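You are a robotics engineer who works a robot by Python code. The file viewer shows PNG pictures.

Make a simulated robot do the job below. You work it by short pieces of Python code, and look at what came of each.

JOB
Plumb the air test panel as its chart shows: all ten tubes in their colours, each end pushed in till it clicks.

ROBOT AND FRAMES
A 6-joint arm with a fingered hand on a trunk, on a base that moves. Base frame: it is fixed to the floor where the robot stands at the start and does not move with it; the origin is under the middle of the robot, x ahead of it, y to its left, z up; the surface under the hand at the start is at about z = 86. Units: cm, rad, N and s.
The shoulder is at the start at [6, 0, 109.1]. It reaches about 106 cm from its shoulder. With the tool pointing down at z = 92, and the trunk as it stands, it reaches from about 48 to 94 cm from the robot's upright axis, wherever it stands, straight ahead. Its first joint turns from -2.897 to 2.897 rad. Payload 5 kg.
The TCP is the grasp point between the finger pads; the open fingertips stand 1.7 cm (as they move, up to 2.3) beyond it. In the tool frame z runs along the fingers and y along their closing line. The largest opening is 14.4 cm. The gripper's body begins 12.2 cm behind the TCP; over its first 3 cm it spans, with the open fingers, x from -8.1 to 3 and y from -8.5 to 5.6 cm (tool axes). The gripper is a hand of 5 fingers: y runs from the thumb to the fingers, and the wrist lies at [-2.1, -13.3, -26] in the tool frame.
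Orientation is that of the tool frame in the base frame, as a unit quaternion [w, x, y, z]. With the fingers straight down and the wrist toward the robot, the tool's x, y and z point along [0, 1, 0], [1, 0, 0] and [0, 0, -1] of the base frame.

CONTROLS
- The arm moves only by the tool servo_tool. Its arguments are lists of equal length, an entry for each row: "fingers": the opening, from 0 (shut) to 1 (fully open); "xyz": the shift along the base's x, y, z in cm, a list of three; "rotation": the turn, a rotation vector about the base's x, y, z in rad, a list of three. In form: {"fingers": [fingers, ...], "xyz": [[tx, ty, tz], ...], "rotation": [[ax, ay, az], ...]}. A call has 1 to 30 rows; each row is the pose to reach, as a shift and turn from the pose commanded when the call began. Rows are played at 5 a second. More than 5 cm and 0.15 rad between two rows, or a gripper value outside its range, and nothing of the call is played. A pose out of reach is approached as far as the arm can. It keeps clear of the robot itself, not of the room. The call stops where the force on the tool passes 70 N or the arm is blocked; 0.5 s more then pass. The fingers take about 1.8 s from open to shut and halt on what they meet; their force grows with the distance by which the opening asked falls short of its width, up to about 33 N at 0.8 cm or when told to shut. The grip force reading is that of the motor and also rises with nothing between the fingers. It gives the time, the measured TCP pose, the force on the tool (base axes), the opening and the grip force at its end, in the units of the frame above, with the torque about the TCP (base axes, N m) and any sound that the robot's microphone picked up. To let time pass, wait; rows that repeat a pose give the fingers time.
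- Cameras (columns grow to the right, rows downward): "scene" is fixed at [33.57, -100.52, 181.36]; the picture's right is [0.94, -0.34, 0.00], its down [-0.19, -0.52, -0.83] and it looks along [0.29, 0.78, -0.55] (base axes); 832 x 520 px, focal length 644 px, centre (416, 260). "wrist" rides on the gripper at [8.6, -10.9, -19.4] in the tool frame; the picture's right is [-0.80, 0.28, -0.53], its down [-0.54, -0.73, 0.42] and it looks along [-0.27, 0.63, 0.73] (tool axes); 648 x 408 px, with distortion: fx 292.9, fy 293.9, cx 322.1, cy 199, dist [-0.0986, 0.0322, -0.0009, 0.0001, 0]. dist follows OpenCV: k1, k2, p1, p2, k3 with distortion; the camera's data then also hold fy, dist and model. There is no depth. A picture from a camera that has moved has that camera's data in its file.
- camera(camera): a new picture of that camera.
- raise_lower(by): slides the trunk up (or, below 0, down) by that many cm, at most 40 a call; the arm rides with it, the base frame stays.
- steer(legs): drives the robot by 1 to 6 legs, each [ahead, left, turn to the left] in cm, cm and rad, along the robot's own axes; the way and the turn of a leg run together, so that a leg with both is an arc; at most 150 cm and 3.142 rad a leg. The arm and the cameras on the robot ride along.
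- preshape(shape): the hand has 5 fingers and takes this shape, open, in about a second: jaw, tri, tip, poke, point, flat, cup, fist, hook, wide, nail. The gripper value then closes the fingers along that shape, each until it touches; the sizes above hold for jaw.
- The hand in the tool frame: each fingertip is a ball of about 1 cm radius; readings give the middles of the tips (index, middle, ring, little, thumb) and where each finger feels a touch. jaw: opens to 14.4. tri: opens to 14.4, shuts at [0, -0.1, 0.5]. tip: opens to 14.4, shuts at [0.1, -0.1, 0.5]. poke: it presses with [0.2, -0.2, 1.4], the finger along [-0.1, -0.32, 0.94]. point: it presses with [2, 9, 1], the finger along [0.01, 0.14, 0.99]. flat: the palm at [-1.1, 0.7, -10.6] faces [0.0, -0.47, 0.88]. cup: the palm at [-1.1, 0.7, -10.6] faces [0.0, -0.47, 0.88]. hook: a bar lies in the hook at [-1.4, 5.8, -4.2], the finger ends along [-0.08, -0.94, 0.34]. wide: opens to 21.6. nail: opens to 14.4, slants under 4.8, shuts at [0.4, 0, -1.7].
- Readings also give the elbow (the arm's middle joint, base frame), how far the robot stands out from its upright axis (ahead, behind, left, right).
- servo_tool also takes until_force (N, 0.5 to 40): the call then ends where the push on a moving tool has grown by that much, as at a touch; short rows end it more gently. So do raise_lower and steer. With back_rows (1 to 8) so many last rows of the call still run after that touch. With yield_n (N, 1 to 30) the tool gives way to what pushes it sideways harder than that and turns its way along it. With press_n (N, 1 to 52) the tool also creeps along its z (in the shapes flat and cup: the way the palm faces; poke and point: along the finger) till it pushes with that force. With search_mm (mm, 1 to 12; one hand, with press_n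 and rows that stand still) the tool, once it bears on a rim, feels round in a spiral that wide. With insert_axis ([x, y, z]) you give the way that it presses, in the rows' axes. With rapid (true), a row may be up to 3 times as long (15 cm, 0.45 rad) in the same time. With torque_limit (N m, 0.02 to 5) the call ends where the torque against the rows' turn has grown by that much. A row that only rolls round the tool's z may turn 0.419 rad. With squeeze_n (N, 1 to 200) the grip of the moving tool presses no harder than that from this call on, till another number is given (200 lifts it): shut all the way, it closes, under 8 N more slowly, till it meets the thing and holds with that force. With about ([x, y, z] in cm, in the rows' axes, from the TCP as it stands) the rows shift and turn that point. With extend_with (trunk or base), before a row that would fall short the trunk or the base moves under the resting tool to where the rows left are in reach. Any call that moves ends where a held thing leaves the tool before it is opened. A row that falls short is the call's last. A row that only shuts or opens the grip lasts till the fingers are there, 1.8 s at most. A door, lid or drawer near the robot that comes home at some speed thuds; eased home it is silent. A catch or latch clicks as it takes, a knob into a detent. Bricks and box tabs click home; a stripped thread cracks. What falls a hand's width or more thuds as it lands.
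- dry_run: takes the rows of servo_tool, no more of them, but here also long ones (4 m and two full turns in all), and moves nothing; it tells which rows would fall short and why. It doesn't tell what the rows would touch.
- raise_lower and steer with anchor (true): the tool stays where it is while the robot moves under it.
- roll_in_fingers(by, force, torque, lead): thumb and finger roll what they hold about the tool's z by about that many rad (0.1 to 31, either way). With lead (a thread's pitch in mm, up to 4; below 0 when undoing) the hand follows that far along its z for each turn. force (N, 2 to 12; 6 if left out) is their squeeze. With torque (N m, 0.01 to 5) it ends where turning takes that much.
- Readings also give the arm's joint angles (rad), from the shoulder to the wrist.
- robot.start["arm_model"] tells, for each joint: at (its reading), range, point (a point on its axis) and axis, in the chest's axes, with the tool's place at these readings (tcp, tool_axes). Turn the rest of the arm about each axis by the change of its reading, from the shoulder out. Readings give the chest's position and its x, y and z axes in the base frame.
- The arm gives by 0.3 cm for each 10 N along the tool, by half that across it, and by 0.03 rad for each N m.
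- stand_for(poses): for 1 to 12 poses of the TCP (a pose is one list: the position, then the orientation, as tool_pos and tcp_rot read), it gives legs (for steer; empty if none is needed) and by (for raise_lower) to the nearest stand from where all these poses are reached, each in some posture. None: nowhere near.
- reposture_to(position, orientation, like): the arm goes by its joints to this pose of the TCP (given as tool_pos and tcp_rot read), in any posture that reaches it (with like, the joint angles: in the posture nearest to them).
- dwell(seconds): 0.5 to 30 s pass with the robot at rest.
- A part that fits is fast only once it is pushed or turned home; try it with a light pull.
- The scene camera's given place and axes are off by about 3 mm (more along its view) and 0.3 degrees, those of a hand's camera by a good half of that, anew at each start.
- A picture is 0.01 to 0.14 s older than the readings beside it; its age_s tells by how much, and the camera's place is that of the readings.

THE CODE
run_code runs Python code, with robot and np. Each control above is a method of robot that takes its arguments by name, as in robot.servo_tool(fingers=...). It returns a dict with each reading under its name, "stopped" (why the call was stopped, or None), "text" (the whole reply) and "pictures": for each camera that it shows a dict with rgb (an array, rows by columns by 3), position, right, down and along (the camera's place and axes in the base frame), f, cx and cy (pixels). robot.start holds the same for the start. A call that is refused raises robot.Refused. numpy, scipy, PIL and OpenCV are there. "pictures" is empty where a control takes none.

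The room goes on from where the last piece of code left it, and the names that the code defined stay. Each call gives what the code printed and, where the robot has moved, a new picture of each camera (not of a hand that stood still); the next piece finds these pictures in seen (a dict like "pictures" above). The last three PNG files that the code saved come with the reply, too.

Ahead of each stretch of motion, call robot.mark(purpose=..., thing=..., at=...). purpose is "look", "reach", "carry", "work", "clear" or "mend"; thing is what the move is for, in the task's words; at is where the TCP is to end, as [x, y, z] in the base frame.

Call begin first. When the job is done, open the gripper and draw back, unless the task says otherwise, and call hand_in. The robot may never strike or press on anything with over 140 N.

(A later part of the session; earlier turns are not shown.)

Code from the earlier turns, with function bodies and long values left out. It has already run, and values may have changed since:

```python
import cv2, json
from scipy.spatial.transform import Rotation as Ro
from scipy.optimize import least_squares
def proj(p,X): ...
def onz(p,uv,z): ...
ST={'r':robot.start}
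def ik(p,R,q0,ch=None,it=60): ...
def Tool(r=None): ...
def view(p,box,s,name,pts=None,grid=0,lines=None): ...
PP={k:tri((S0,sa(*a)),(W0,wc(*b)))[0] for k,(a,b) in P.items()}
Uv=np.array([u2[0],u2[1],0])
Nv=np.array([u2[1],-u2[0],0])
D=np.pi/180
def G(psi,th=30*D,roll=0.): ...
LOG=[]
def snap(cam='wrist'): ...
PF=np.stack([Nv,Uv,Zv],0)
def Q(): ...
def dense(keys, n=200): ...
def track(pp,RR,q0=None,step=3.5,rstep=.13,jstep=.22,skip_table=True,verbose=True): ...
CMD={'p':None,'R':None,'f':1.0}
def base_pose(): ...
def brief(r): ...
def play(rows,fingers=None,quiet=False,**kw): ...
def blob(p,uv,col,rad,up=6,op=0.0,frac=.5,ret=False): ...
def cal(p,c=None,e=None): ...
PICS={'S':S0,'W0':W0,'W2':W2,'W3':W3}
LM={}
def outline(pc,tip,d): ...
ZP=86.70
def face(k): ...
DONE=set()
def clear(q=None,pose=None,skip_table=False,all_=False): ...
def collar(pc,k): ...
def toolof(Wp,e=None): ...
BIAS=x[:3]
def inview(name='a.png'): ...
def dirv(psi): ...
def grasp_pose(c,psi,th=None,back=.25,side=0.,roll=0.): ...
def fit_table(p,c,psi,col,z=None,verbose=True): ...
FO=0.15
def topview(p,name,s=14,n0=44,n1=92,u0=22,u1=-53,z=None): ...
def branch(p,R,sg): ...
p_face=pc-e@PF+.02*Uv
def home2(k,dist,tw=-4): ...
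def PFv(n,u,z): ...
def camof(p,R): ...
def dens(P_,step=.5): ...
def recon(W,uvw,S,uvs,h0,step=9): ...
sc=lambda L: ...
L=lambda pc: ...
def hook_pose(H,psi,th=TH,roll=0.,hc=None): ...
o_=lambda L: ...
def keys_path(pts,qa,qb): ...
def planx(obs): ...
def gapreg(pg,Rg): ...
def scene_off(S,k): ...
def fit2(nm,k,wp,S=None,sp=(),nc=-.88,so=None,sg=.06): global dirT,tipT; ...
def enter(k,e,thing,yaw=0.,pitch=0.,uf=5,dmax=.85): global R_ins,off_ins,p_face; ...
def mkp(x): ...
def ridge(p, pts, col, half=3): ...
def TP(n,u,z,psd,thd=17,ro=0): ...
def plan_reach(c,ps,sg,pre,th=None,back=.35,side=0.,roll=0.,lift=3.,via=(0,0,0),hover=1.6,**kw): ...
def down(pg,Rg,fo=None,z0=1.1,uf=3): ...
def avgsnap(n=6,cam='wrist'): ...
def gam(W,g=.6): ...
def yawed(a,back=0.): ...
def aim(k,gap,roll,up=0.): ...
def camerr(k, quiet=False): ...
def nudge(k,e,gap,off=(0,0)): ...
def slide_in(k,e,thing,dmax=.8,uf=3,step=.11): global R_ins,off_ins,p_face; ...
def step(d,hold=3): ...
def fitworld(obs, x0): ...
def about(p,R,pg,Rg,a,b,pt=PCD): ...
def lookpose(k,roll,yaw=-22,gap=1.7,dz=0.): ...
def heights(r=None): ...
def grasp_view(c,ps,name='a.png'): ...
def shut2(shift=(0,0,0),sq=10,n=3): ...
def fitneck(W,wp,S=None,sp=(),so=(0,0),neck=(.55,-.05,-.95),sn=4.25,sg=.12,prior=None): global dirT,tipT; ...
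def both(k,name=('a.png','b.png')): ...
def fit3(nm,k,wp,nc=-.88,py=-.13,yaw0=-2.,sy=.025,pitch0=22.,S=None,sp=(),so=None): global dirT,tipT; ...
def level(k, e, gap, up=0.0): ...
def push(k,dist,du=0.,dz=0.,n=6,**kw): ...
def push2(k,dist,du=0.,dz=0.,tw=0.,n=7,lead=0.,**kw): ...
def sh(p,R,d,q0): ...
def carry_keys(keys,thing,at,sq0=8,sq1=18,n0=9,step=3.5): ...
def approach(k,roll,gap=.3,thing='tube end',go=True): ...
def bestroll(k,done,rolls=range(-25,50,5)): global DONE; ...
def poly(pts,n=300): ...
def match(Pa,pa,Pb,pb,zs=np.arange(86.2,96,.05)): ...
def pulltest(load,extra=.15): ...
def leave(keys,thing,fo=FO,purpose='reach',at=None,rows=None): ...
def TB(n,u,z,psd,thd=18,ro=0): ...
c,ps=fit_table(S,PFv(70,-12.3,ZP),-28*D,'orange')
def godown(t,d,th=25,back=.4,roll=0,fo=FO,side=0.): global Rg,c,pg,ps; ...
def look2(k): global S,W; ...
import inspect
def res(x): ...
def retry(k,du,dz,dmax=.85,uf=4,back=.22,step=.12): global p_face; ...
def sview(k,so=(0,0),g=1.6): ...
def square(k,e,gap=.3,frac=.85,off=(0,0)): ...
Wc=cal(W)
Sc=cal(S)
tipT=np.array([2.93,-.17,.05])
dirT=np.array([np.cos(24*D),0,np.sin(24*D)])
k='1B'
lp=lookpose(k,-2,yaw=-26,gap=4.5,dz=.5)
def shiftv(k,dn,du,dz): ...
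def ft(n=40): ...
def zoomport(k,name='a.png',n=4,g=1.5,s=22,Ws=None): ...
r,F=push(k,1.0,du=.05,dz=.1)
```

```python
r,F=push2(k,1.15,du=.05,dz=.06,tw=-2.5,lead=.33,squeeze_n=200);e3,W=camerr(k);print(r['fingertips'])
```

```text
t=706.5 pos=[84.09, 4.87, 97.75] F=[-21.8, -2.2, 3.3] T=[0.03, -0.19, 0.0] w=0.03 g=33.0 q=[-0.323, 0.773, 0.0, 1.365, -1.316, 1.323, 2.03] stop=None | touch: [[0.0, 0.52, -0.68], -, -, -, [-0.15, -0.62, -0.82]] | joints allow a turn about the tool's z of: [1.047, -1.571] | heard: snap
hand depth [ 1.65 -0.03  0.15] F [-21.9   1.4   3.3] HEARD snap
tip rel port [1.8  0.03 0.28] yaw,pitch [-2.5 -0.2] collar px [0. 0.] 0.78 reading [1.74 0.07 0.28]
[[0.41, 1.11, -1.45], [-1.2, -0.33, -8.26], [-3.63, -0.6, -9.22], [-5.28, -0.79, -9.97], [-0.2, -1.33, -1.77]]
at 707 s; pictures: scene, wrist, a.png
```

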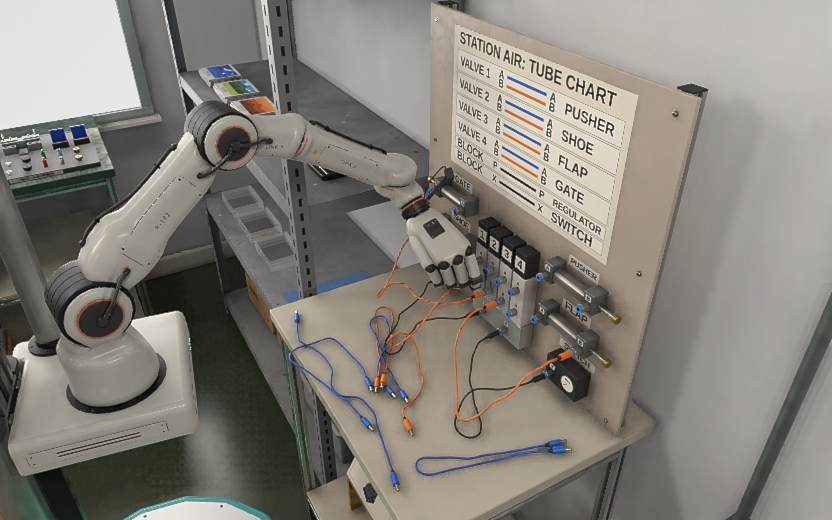

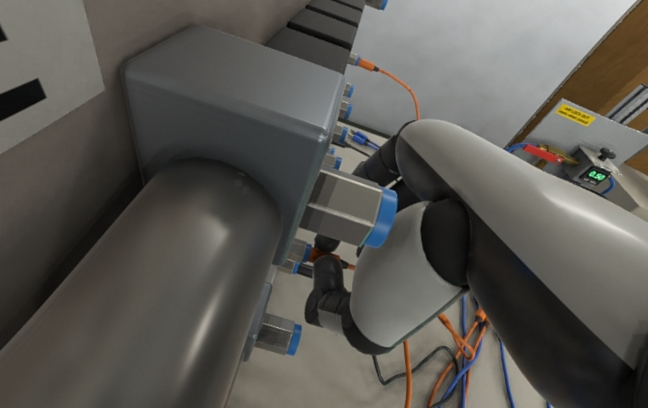

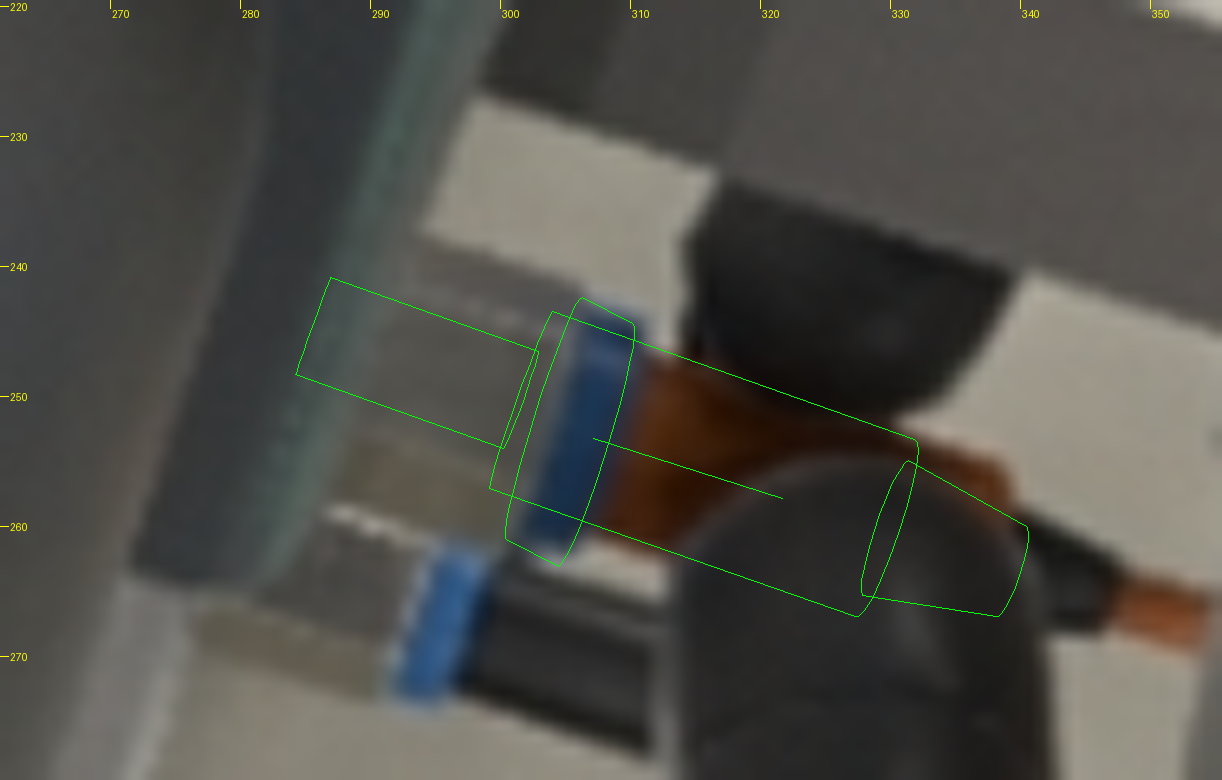

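```python
DONE.add(k);F=pulltest(21.9,extra=.25)
S=snap('scene');topview(S,'b.png');view(S,(345,290,465,450),7,'a.png',None,10)
cl,psl=fit_table(S,onz(cal(S),(409,426),ZP),-92*D,'orange')
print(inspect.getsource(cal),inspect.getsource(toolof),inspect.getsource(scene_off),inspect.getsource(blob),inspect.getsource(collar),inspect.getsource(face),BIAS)
```

```text
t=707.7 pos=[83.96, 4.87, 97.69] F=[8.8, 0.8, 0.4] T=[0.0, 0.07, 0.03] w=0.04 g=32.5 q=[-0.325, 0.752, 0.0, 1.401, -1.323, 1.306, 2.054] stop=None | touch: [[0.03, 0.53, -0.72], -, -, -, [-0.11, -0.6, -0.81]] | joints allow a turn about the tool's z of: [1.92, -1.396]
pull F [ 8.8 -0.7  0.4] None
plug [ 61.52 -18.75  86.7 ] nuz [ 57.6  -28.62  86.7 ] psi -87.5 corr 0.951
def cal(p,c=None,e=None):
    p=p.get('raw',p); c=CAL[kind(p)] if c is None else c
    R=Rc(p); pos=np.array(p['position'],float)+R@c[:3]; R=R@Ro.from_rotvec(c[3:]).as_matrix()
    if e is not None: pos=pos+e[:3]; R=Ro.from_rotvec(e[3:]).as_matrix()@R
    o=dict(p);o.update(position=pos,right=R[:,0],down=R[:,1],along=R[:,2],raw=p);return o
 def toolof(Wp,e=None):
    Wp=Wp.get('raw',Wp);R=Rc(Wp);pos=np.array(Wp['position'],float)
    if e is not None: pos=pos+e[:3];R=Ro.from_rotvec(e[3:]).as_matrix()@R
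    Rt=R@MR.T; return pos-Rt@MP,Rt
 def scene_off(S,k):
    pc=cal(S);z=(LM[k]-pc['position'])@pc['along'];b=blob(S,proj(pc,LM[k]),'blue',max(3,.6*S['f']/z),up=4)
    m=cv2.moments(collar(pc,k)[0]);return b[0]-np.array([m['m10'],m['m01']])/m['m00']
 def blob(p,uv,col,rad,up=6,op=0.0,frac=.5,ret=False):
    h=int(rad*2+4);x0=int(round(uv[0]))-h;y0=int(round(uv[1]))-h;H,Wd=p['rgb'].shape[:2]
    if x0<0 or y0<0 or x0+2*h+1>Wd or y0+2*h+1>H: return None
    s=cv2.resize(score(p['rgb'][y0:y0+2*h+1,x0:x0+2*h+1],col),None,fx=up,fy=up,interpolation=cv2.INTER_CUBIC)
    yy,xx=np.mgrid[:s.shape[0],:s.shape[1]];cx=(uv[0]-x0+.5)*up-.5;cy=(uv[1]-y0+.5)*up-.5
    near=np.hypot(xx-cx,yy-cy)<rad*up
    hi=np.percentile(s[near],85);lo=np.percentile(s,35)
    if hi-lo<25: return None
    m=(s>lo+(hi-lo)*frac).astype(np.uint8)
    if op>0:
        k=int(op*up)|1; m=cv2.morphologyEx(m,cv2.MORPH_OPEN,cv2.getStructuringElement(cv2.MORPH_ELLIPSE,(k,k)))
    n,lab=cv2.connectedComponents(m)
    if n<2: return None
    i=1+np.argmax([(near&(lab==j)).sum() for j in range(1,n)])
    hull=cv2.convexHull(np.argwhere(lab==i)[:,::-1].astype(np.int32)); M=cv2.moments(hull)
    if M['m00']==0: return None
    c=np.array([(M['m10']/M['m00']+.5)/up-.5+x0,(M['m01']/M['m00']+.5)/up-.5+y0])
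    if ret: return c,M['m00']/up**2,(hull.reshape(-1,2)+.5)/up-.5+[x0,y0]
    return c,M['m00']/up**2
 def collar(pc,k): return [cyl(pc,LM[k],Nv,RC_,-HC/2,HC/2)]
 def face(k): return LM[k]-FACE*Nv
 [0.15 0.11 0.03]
at 708 s; pictures: scene, wrist, b.png, a.png
```

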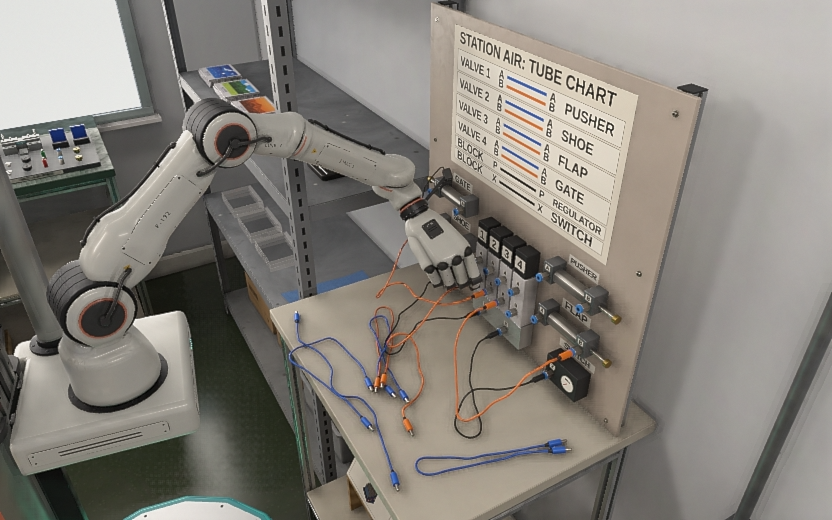

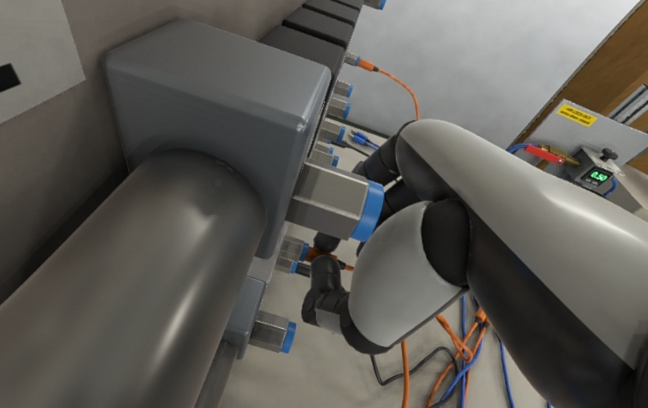

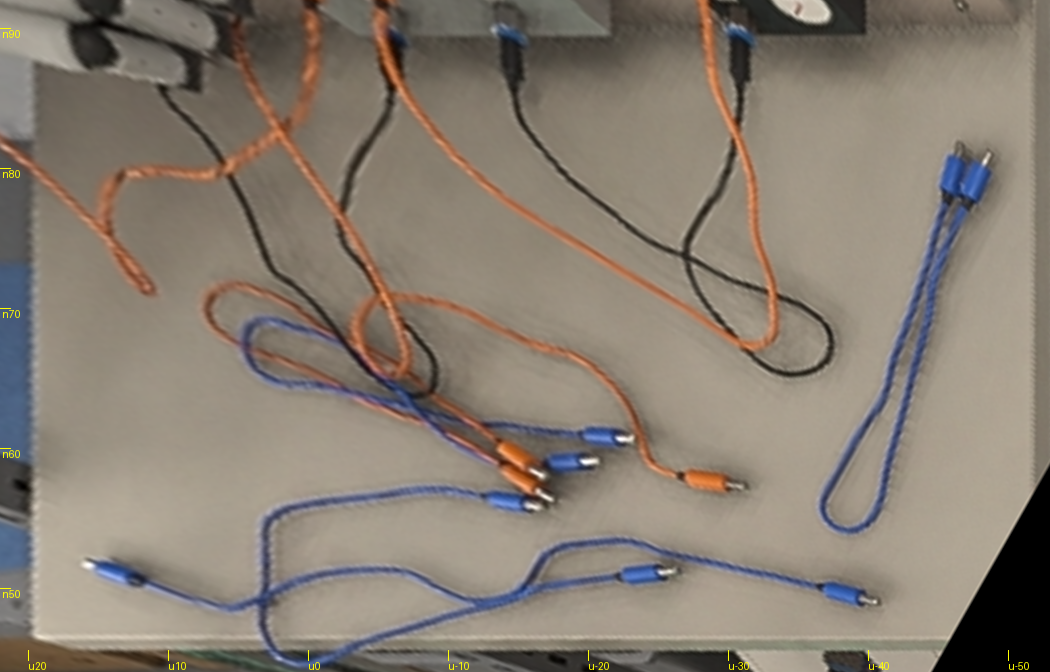

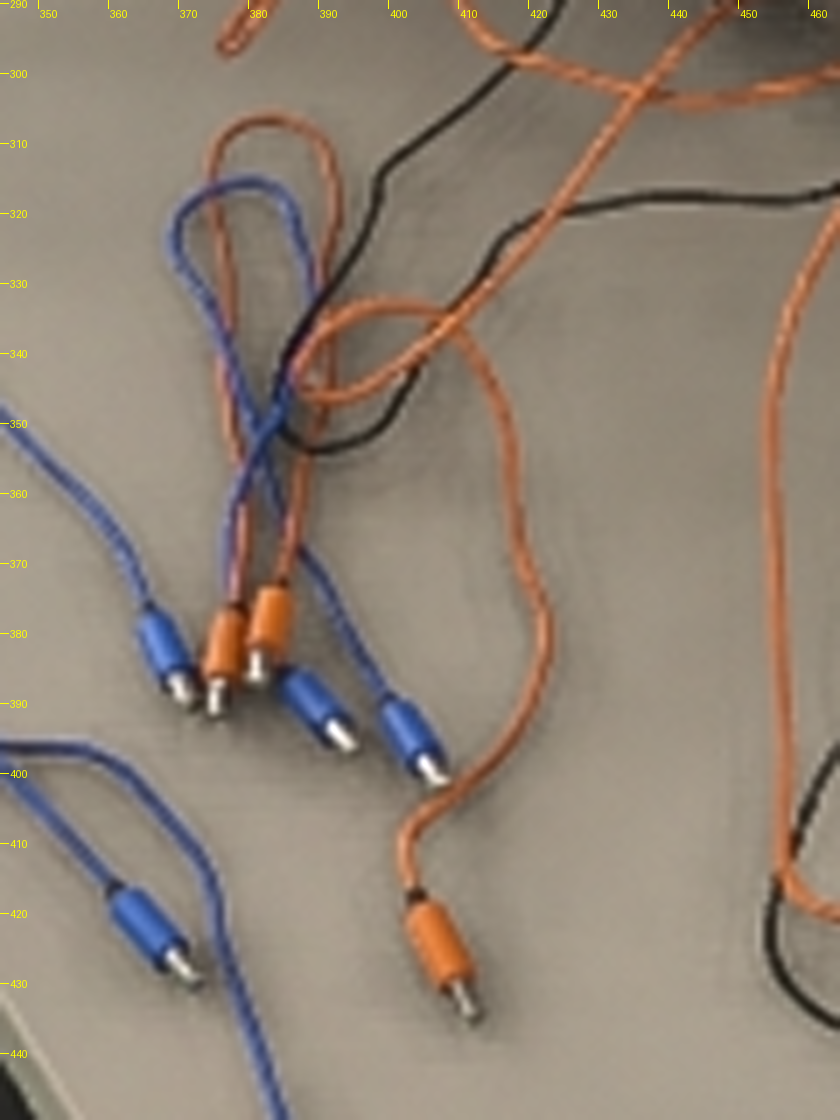

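```python
Wl=PICS['a'];P0,R0=toolof(Wl)
print('look: cam-cmd',(PF@(P0-lp[0]-BIAS)).round(2),'rot',(Ro.from_matrix(R0@lp[1].T).as_rotvec()@PF.T/D).round(2),'reading-cmd',(PF@(Wl['tool'][0]-lp[0])).round(2) if 'tool' in Wl else None)
print('success cmd tip',(PF@(p_face+BIAS+R_ins@tipT-face(k))).round(2))
def pnp(Wp,keys=None,verbose=True,sp=.1,sr=.003):
    pc=cal(Wp);obs=[]
    for kk in keys or PP:
        z=(LM[kk]-pc['position'])@pc['along']
        if z<3: continue
        uv=proj(pc,LM[kk]);sc_=Wp['f']/z
        if not(5<uv[0]<643 and 5<uv[1]<403): continue
        b=blob(Wp,uv,'blue',max(3,.6*sc_),up=3);m=cv2.moments(collar(pc,kk)[0])
        if b is None: continue
        ar=b[1]/abs(m['m00']);cc=np.array([m['m10'],m['m01']])/m['m00']
        if .78<ar<1.2: obs.append((kk,b[0]-(cc-uv),np.hypot(.35,.04*sc_),ar))
    def res(x):
        q=cal(Wp,e=x);return np.r_[np.concatenate([(proj(q,LM[kk])-uv)/sg for kk,uv,sg,ar in obs]),x[:3]/sp,x[3:]/sr]
    if not obs: return np.zeros(6)
    s=least_squares(res,np.zeros(6),loss='soft_l1',x_scale=[.1]*3+[.003]*3)
    P1,R1=toolof(Wp,s.x);P0,R0=toolof(Wp);C=np.linalg.inv(s.jac.T@s.jac)
    if verbose: print([(o[0],round(o[3],2)) for o in obs],'res',s.fun[:-6].round(1),'tool shift',(PF@(P1-P0)).round(2))
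    return s.x
x=pnp(Wl)
for cam,p_ in LOG[-75:]:
    if cam=='wrist' and (globals().get('_lp') is None or np.abs(np.array(p_['position'])-_lp).max()>1e-3):
        _lp=np.array(p_['position']);P0,R0=toolof(p_)
        ee=PF@(P0+R0@tipT-face(k))
        if abs(ee[0])<5 and abs(ee[1])<1:
            x=pnp(p_,verbose=False);P1,R1=toolof(p_,x);print(ee.round(2),(PF@(P1+R1@tipT-face(k))).round(2))
```

```text
look: cam-cmd [ 0.   -0.26 -0.16] rot [ 0.19 -0.11  0.12] reading-cmd [-0.01 -0.07 -0.04]
success cmd tip [0.04 0.22 0.15]
[('gateA', 1.0), ('shoeA', 0.96), ('1A', 0.91), ('2B', 0.88), ('sw', 1.19), ('3A', 1.0), ('4A', 0.99), ('4B', 1.05), ('flapA', 0.99), ('flapB', 0.94)] res [-0.4 -0.   0.  -0.2  0.4 -0.   0.4  0.7 -0.5 -0.5 -0.3  0.5 -0.2  0.8 -0.   0.4 -0.1 -1.   0.9 -0.4] tool shift [ 0.02  0.15 -0.02]
[-4.38 -0.18  0.46] [-4.36 -0.03  0.45]
[-0.27  0.06 -0.24] [-0.26 -0.09 -0.25]
[-0.05  0.01 -0.08] [ 0.02 -0.02 -0.1 ]
[-0.07 -0.19 -0.34] [-0.13 -0.2  -0.31]
[ 0.11 -0.08 -0.19] [ 0.03 -0.13 -0.26]
[ 0.06 -0.23 -0.18] [ 0.09 -0.18 -0.24]
[ 0.08 -0.23 -0.16] [ 0.1  -0.18 -0.23]
[-0.06 -0.1  -0.37] [-0.08 -0.18 -0.4 ]
[-0.02 -0.28 -0.44] [ 0.03 -0.28 -0.45]
[-0.3  -0.04 -0.02] [-0.18 -0.05 -0.1 ]
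[-0.13  0.17  0.25] [-0.17  0.15  0.13]
[ 0.67  0.09 -0.08] [ 0.54  0.06 -0.04]
[1.07 0.12 0.12] [1.06 0.06 0.08]
[1.8  0.03 0.28] [ 1.9  -0.03  0.23]
at 708 s; pictures: none, as the robot has not moved
```

```python
def fix(Wp,verbose=True):
    # refine the hand camera's pose: average with the arm's reading, then fit to the port collars
    Wp=Wp.get('raw',Wp);P0,R0=toolof(Wp);Pr,Rr=Tool();o=dict(Wp);o['position']=np.array(Wp['position'],float)+.45*(Pr+BIAS-P0)
    x=pnp(o,verbose=False,sp=.075);Re=Ro.from_rotvec(x[3:]).as_matrix();o['position']=o['position']+x[:3]
    for a in ('right','down','along'): o[a]=Re@np.array(o[a],float)
    if verbose: print('pose-cmd: cam',(PF@(P0-base_pose()[0]-BIAS)).round(2),'reading',(PF@(Pr-base_pose()[0])).round(2),'fixed',(PF@(toolof(o)[0]-base_pose()[0]-BIAS)).round(2))
    return o
def snapf(n=2,verbose=True):
    Ws=[snap() for i in range(n)];W=dict(Ws[0]);W['rgb']=np.mean([w['rgb'] for w in Ws],0).round().astype(np.uint8);return fix(W,verbose)
def look2(k):
    global W,S
    W=snapf();T=toolof(W);view(W,(255,215,360,290),11,'a.png',None,10,outline(cal(W),T[0]+T[1]@tipT,T[1]@dirT));PICS['a']=W
    Ss=[snap('scene') for i in range(3)];S=dict(Ss[0]);S['rgb']=np.mean([w['rgb'] for w in Ss],0).round().astype(np.uint8)
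    u=proj(cal(S),T[0]+T[1]@tipT);view(S,(u[0]-22,u[1]-14,u[0]+22,u[1]+14),24,'b.png',None,5,outline(cal(S),T[0]+T[1]@tipT,T[1]@dirT)+collar(cal(S),k));print(ST['r']['fingertips'],'so',scene_off(S,k))
def camerr(k,quiet=False):
    W=snapf(verbose=not quiet);W['tool']=toolof(W);pc=cal(W);P0,R0=W['tool']
    e=PF@(P0+R0@tipT-face(k));d=R0@dirT
    view(W,(262,220,356,280),13,'a.png',None,10,outline(pc,P0+R0@tipT,d)+collar(pc,k)+[proj(pc,[face(k),face(k)-1.2*Nv])])
    if not quiet: print('tip rel port',e.round(2),'yaw,pitch',np.degrees([np.arcsin(d@Uv),np.arcsin(d[2])]).round(1))
    return e,W
tipT=np.array([2.93,-.17,.05]);dirT=np.array([np.cos(24*D),0,np.sin(24*D)])
pg,Rg=grasp_pose(cl,psl,25*D,back=.4)
keys=[TP(73,-12,105,-10,24,-2),TP(62,-22,100,-55,25,0),(pg+[0,0,6]+1.2*Uv,G(-82*D,25*D,0)),(pg+[0,0,3.4],Rg),(pg+[0,0,2],Rg)]
p,R=Tool();ks=[(p,R),(p-1.0*R[:,2]-.6*Nv,R),(p-2.2*R[:,2]-3*Nv,R)]+keys
rows,info=track(*dense(ks));q=Q()
for a,b in rows[:8]: q=ik(a,b,q)[0];print(clear(q,skip_table=True,all_=True)[:3])
```

```text
{'ok': True, 'n': 17, 'lim': 0.2, 'minj6': 1.3, 'clear': (0.2, 'parts:cam'), 'qend': array([ 0.08,  0.88,  0.  ,  1.45, -0.98,  1.78,  2.8 ])}
[(0.9, '1B:idx'), (1.6, 'parts:cam'), (2.2, '2B:idx')]
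[(3.3, '1B:idx'), (4.1, '2B:idx'), (4.6, 'parts:cam')]
[(6.2, '1B:thb'), (6.8, '2B:idx'), (7.3, 'gateA:thb3')]
[(9.0, '1B:thb'), (9.4, 'gateA:thb3'), (9.5, '2B:idx')]
[(10.6, '1B:thb2'), (11.2, '2B:thb'), (11.3, '1A:thb2')]
[(11.7, '1B:thb2'), (12.1, '2B:thb2'), (12.8, '1A:thb2')]
[(12.6, '2B:thb2'), (12.7, '1B:thb2'), (13.4, 'parts:cam')]
[(13.2, '2B:thb2'), (13.6, 'parts:cam'), (13.8, '1B:thb2')]
at 708 s; pictures: none, as the robot has not moved
```

```python
def leave2(rows,thing,at,fo=FO,f1=.12):
    p,R=Tool();p=p+.05*Nv
    robot.mark(purpose='clear',thing='tube end',at=rows[2][0].tolist());CMD['p']=None
    r=play([(p,R)]*3+rows[:3],[.03,.09,f1]+[f1]*3,quiet=True)
    if r['stopped']: print(brief(r));return r
    robot.mark(purpose='reach',thing=thing,at=at.tolist())
    return play(rows[3:],list(np.linspace(f1,fo,len(rows)-3)))
def hoverview(c,ps):
    global W,S,Wc,Sc
    S=snap('scene');W=snap();Wc=cal(W);Sc=cal(S);view(W,(240,190,380,310),8,'a.png',None,10,outline(Wc,c+2.45*dirv(ps),dirv(ps)))
    u=proj(Sc,c);view(S,(u[0]-25,u[1]-20,u[0]+25,u[1]+22),20,'b.png',None,5,outline(Sc,c+2.45*dirv(ps),dirv(ps)))
r=leave2(rows,'orange tube end for PUSHER B',pg);hoverview(cl,psl)
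```

```text
t=714.1 pos=[60.82, -18.62, 87.6] F=[-0.5, 0.6, 0.0] T=[-0.01, 0.0, -0.01] w=2.2 g=0.0 q=[0.08, 0.871, 0.0, 1.461, -0.974, 1.777, 2.805] stop=None | joints allow a turn about the tool's z of: [0.349, -3.142]
at 714 s; pictures: scene, wrist, a.png, b.png
```

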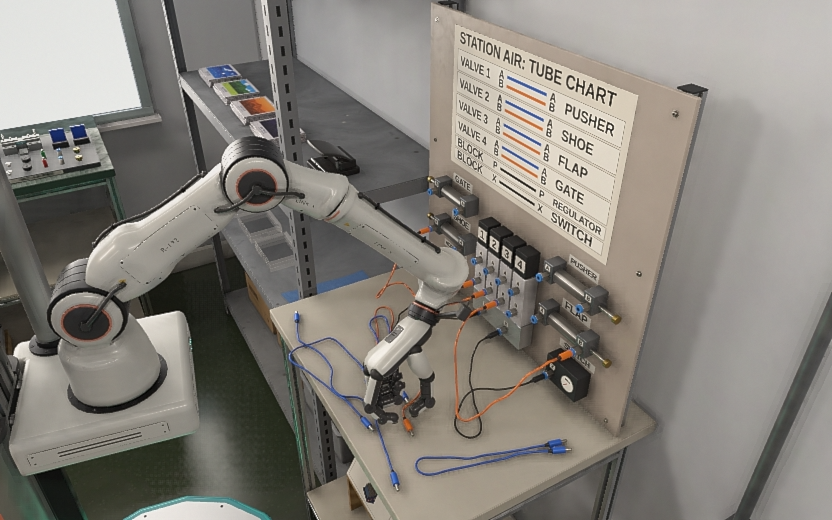

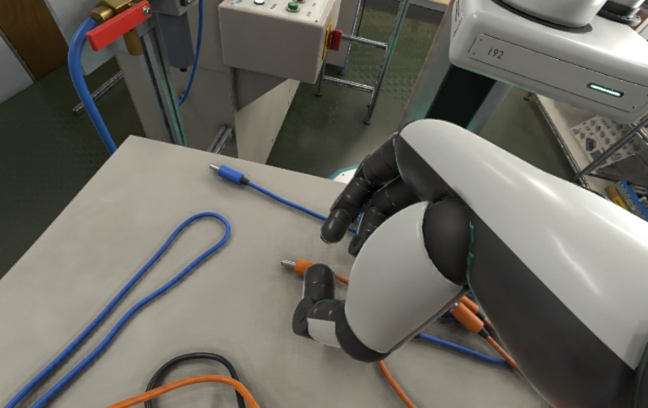

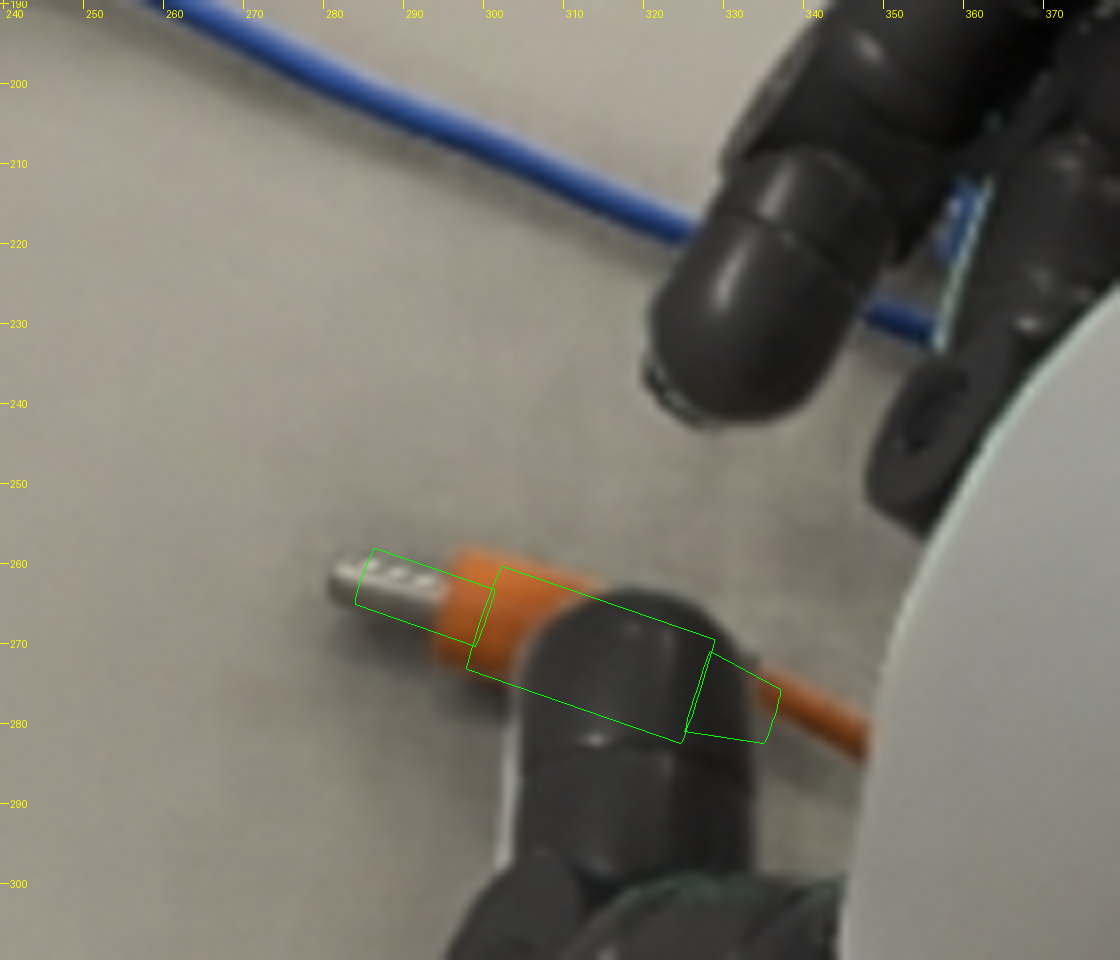

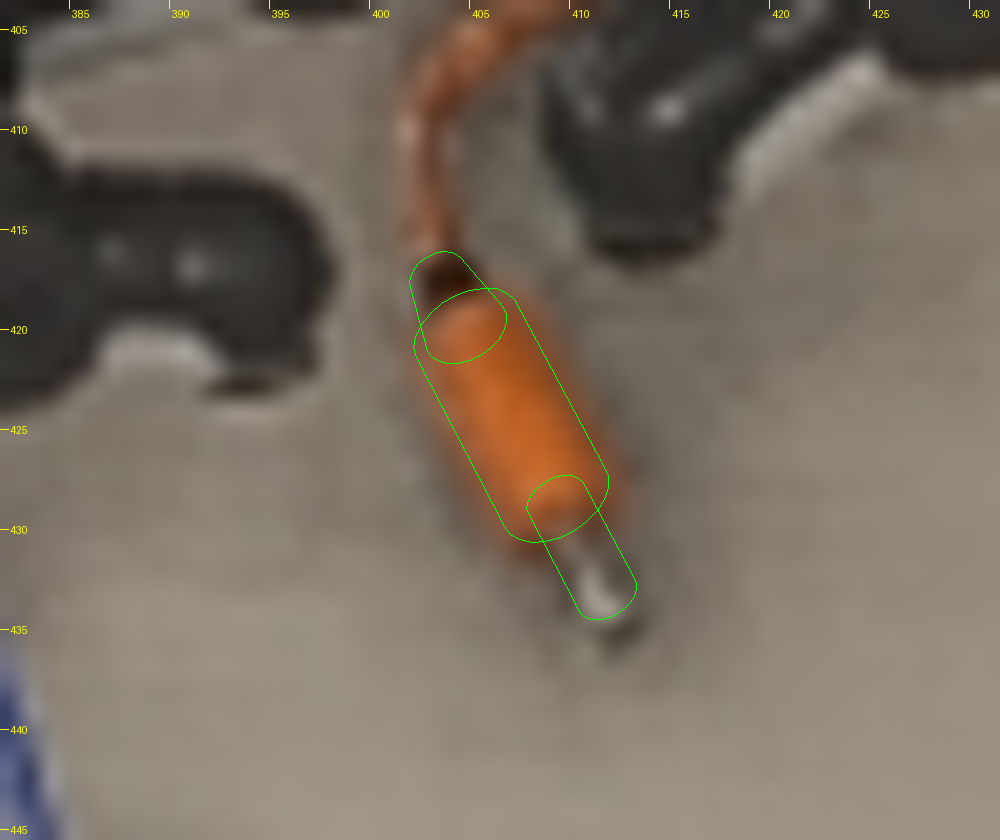

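```python
t,d=fitworld([(Wc,0,(281.3,262),.5),(Wc,1.3,(295.5,265.5),.5),(Wc,4.4,(333,274.5),.8),(Sc,0,(412,434.3),.5),(Sc,4.4,(403.8,417.2),.6)],[*(cl+2.45*dirv(psl)),psl,0])
W=godown(t,d,th=25,back=.35)
```

```text
tip [ 57.33 -31.4   86.58] centre [ 57.55 -28.98  86.9 ] psi,pitch down [-85.6   7.5] res [-0.5 -0.6  1.2  0.  -0.   0.2  1.9  1.2 -0.2 -0.4]
cmd-cam [0.4  0.18 0.04]
t=716.6 pos=[61.19, -18.87, 85.52] F=[0.7, 0.5, 1.1] T=[0.01, 0.02, 0.01] w=2.09 g=0.0 q=[0.08, 0.908, 0.0, 1.457, -0.97, 1.724, 2.82] stop=stopped in row 9: the force on the tool changed by as much as was asked; the commanded pose now lies on the row's line, as far along as the tool got | touch: [[-0.31, 1.36, -0.68], -, -, -, [-0.32, -1.56, -0.7]] | joints allow a turn about the tool's z of: [0.175, -2.967] | stopped in row 9: the force on the tool changed by as much as was asked; the commanded pose now lies on the row's line, as far along as the tool got
ball heights [1.14, 1.2]
centre in tool [ 0.7  -0.26 -1.19] dir [ 0.84 -0.    0.54] back 0.21 [[0.47, 2.11, -1.67], [-1.32, -0.53, -6.68], [-3.5, -0.96, -7.8], [-5.17, -1.05, -8.83], [0.29, -2.18, -1.83]]
at 717 s; pictures: scene, wrist, a.png
```

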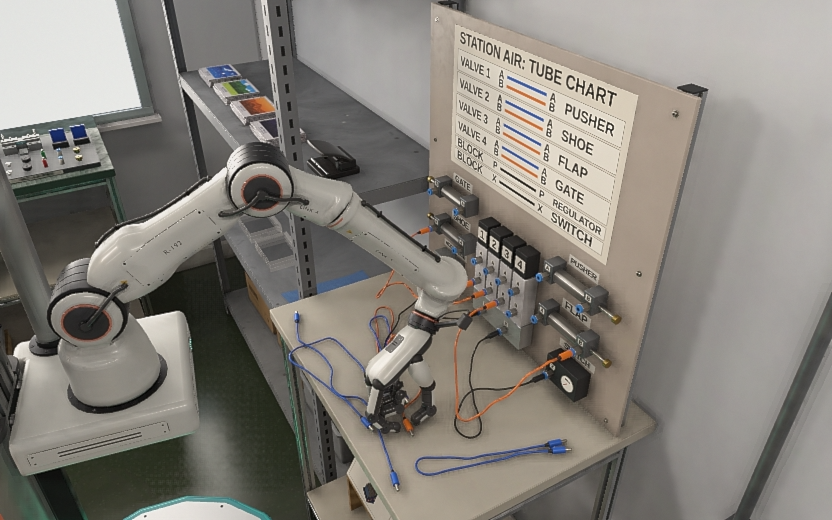

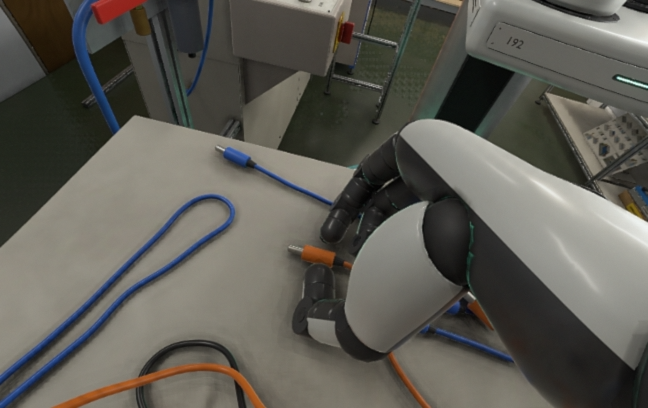

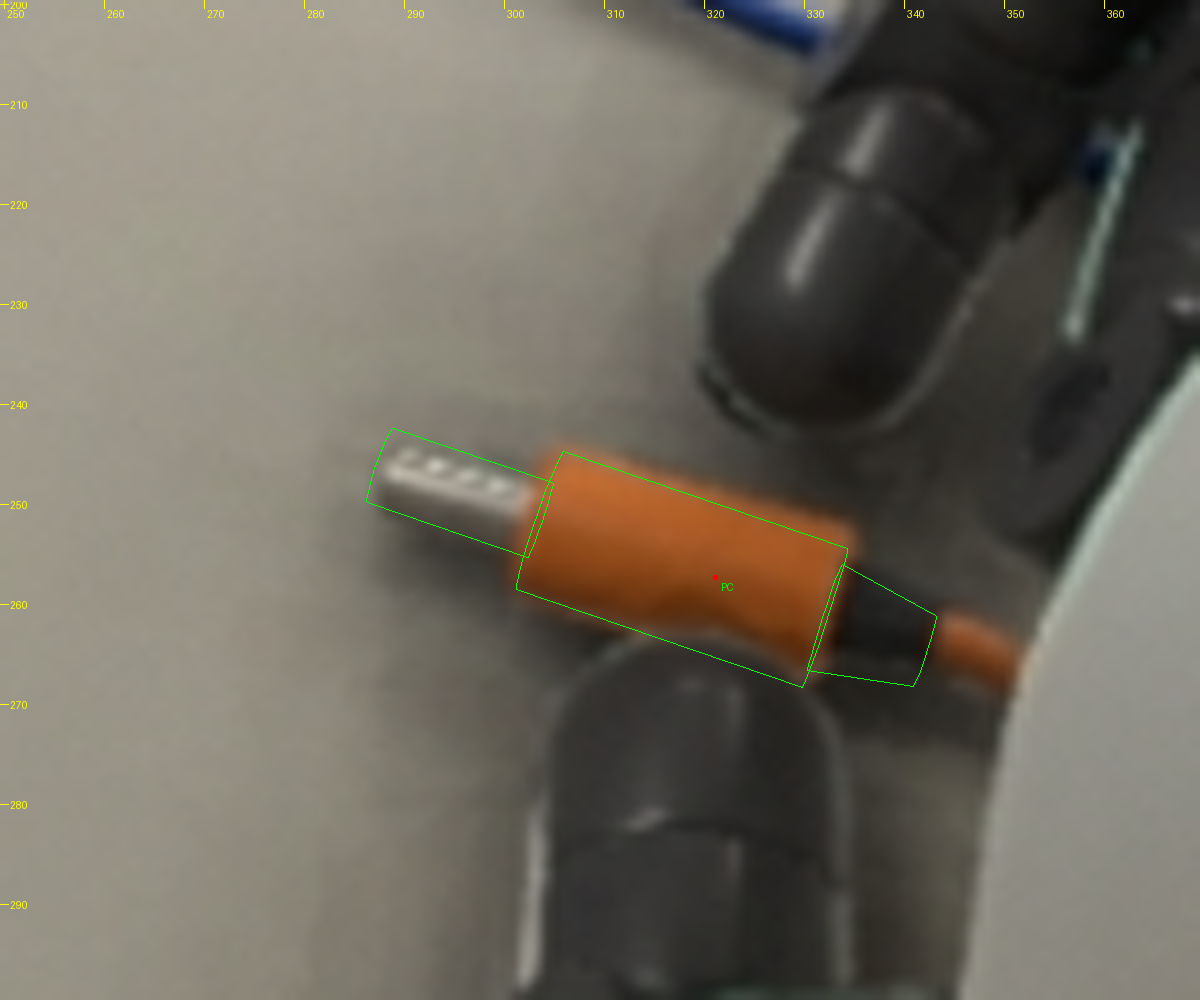

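```python
r=shut2(shift=-.14*dirv(ps),sq=6,n=2);W=inview('a.png')
k='pushB';p,R=Tool()
for ro_ in (-10,0,10,20):
    q=branch(*aim(k,-1.7,ro_),1);print(ro_,q.round(2),clear(q,skip_table=True,all_=True)[:3])
    lp=lookpose(k,ro_,yaw=-33,gap=4);q=branch(*lp,1);print('   look',q.round(2),clear(q,skip_table=True,all_=True)[:2],'to scene cam in tool',((np.array([33.57,-100.52,181.36])-lp[0])@lp[1]/116).round(2))
```

```text
t=717.5 pos=[61.01, -18.78, 85.44] F=[0.1, -1.0, 2.7] T=[0.05, -0.02, 0.0] w=0.74 g=5.9 q=[0.079, 0.904, 0.0, 1.463, -0.969, 1.723, 2.824] stop=None | touch: [[-0.01, 0.52, -0.99], -, -, -, [-0.02, -0.9, -1.11]] | joints allow a turn about the tool's z of: [0.175, -2.967]
[[0.43, 1.34, -1.55], [-1.2, -0.51, -6.8], [-3.5, -0.96, -7.8], [-5.17, -1.05, -8.83], [0.42, -1.73, -1.83]]
-10 [ 0.19  0.63  0.    1.3  -1.21  0.87  1.69] [(2.4, 'parts:idx'), (3.2, 'pushB:idx2'), (4.8, 'pushA:thb2')]
   look [ 0.08  0.76  0.    1.09 -1.41  1.58  1.8 ] [(2.5, 'panel:cam'), (4.7, 'parts:thb3')] to scene cam in tool [ 0.06  0.85 -0.48]
0 [ 0.24  0.65  0.    1.2  -0.89  0.9   1.43] [(2.4, 'parts:idx'), (3.2, 'pushB:idx2'), (5.0, 'pushA:thb2')]
   look [ 0.13  0.7   0.    1.12 -1.21  1.48  1.8 ] [(4.3, 'panel:cam'), (5.3, 'pushA:thb2')] to scene cam in tool [ 0.11  0.76 -0.61]
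10 [ 0.29  0.7   0.    1.08 -0.64  1.    1.19] [(2.4, 'parts:idx'), (3.2, 'pushB:idx2'), (5.1, 'panel:cam')]
   look [ 0.19  0.66  0.    1.14 -1.    1.38  1.77] [(5.6, 'parts:thb2'), (5.6, 'pushB:thb')] to scene cam in tool [ 0.16  0.65 -0.72]
20 [ 0.35  0.77  0.    0.92 -0.46  1.16  0.99] [(2.4, 'parts:idx'), (3.2, 'pushB:idx2'), (5.1, 'panel:cam')]
   look [ 0.25  0.62  0.    1.16 -0.78  1.29  1.72] [(5.6, 'pushB:thb'), (5.8, 'parts:thb2')] to scene cam in tool [ 0.21  0.51 -0.82]
at 718 s; pictures: scene, wrist, a.png
```

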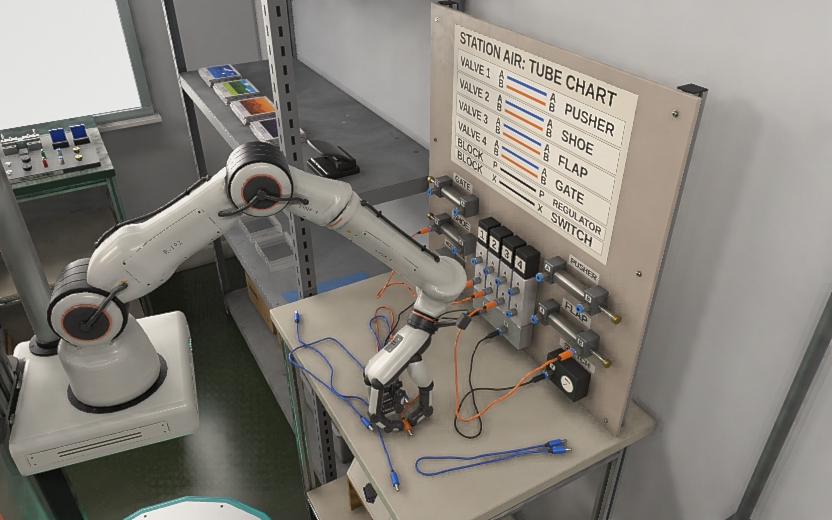

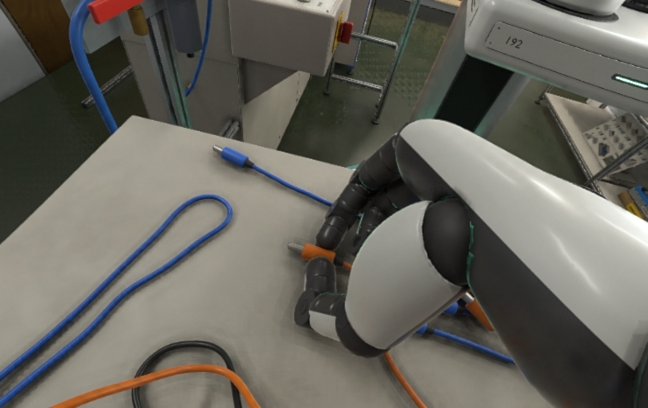

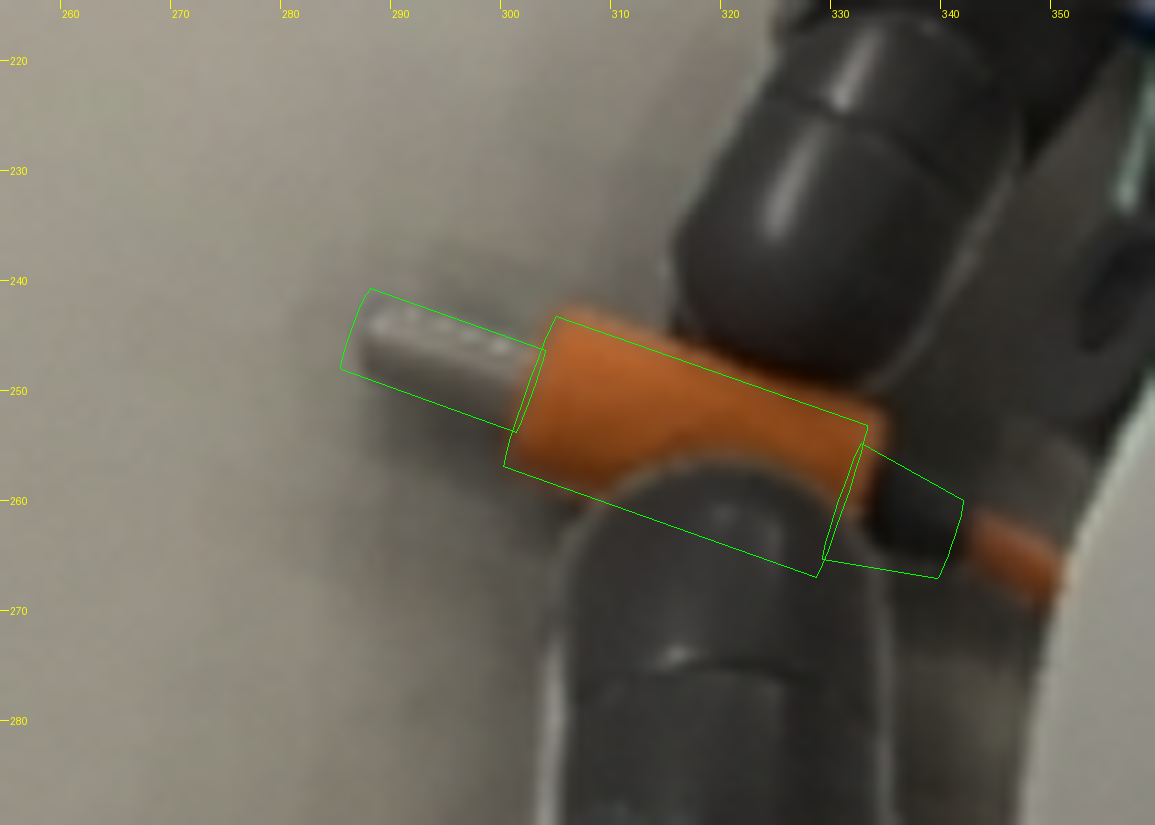

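```python
ro=3;lp=lookpose(k,ro,yaw=-33,gap=3.8)
keys=[(p,R),(p+[0,0,1.2],R),(p+[0,0,2.8],R),TP(58.5,-29.5,96,-76,22),TP(62.5,-32.5,107,-52,22),TP(71,-36.5,112,-30,23,2),lp]
r=carry_keys(keys,'orange tube end to PUSHER B',aim(k,0,ro)[0],n0=6,step=3);look2(k)
```

```text
{'ok': True, 'n': 16, 'lim': 0.18, 'minj6': 1.43, 'clear': (1.0, 'table:thb2'), 'qend': array([ 0.15,  0.69,  0.  ,  1.11, -1.15,  1.45,  1.79])}
w 0.46 g 3.6 [[0.34, 0.37, -1.36], None, None, None, [0.24, -0.69, -1.5]]
t=722.6 pos=[84.22, -26.37, 111.26] F=[-0.8, 0.0, -0.5] T=[-0.02, -0.01, -0.04] w=0.4 g=7.9 q=[0.148, 0.698, 0.0, 1.108, -1.15, 1.454, 1.787] stop=None | touch: [[0.32, 0.34, -1.4], -, -, -, [0.25, -0.7, -1.3]] | joints allow a turn about the tool's z of: [0.524, -1.396]
pose-cmd: cam [-0.06 -0.04 -0.01] reading [-0.03 -0.17 -0.05] fixed [-0.02 -0.07 -0.05]
[[0.46, 1.12, -1.58], [-1.21, -0.31, -8.35], [-3.53, -0.63, -9.24], [-5.24, -0.75, -10.01], [0.23, -1.39, -1.79]] so [ 0.49 -0.17]
at 723 s; pictures: scene, wrist, a.png, b.png
```

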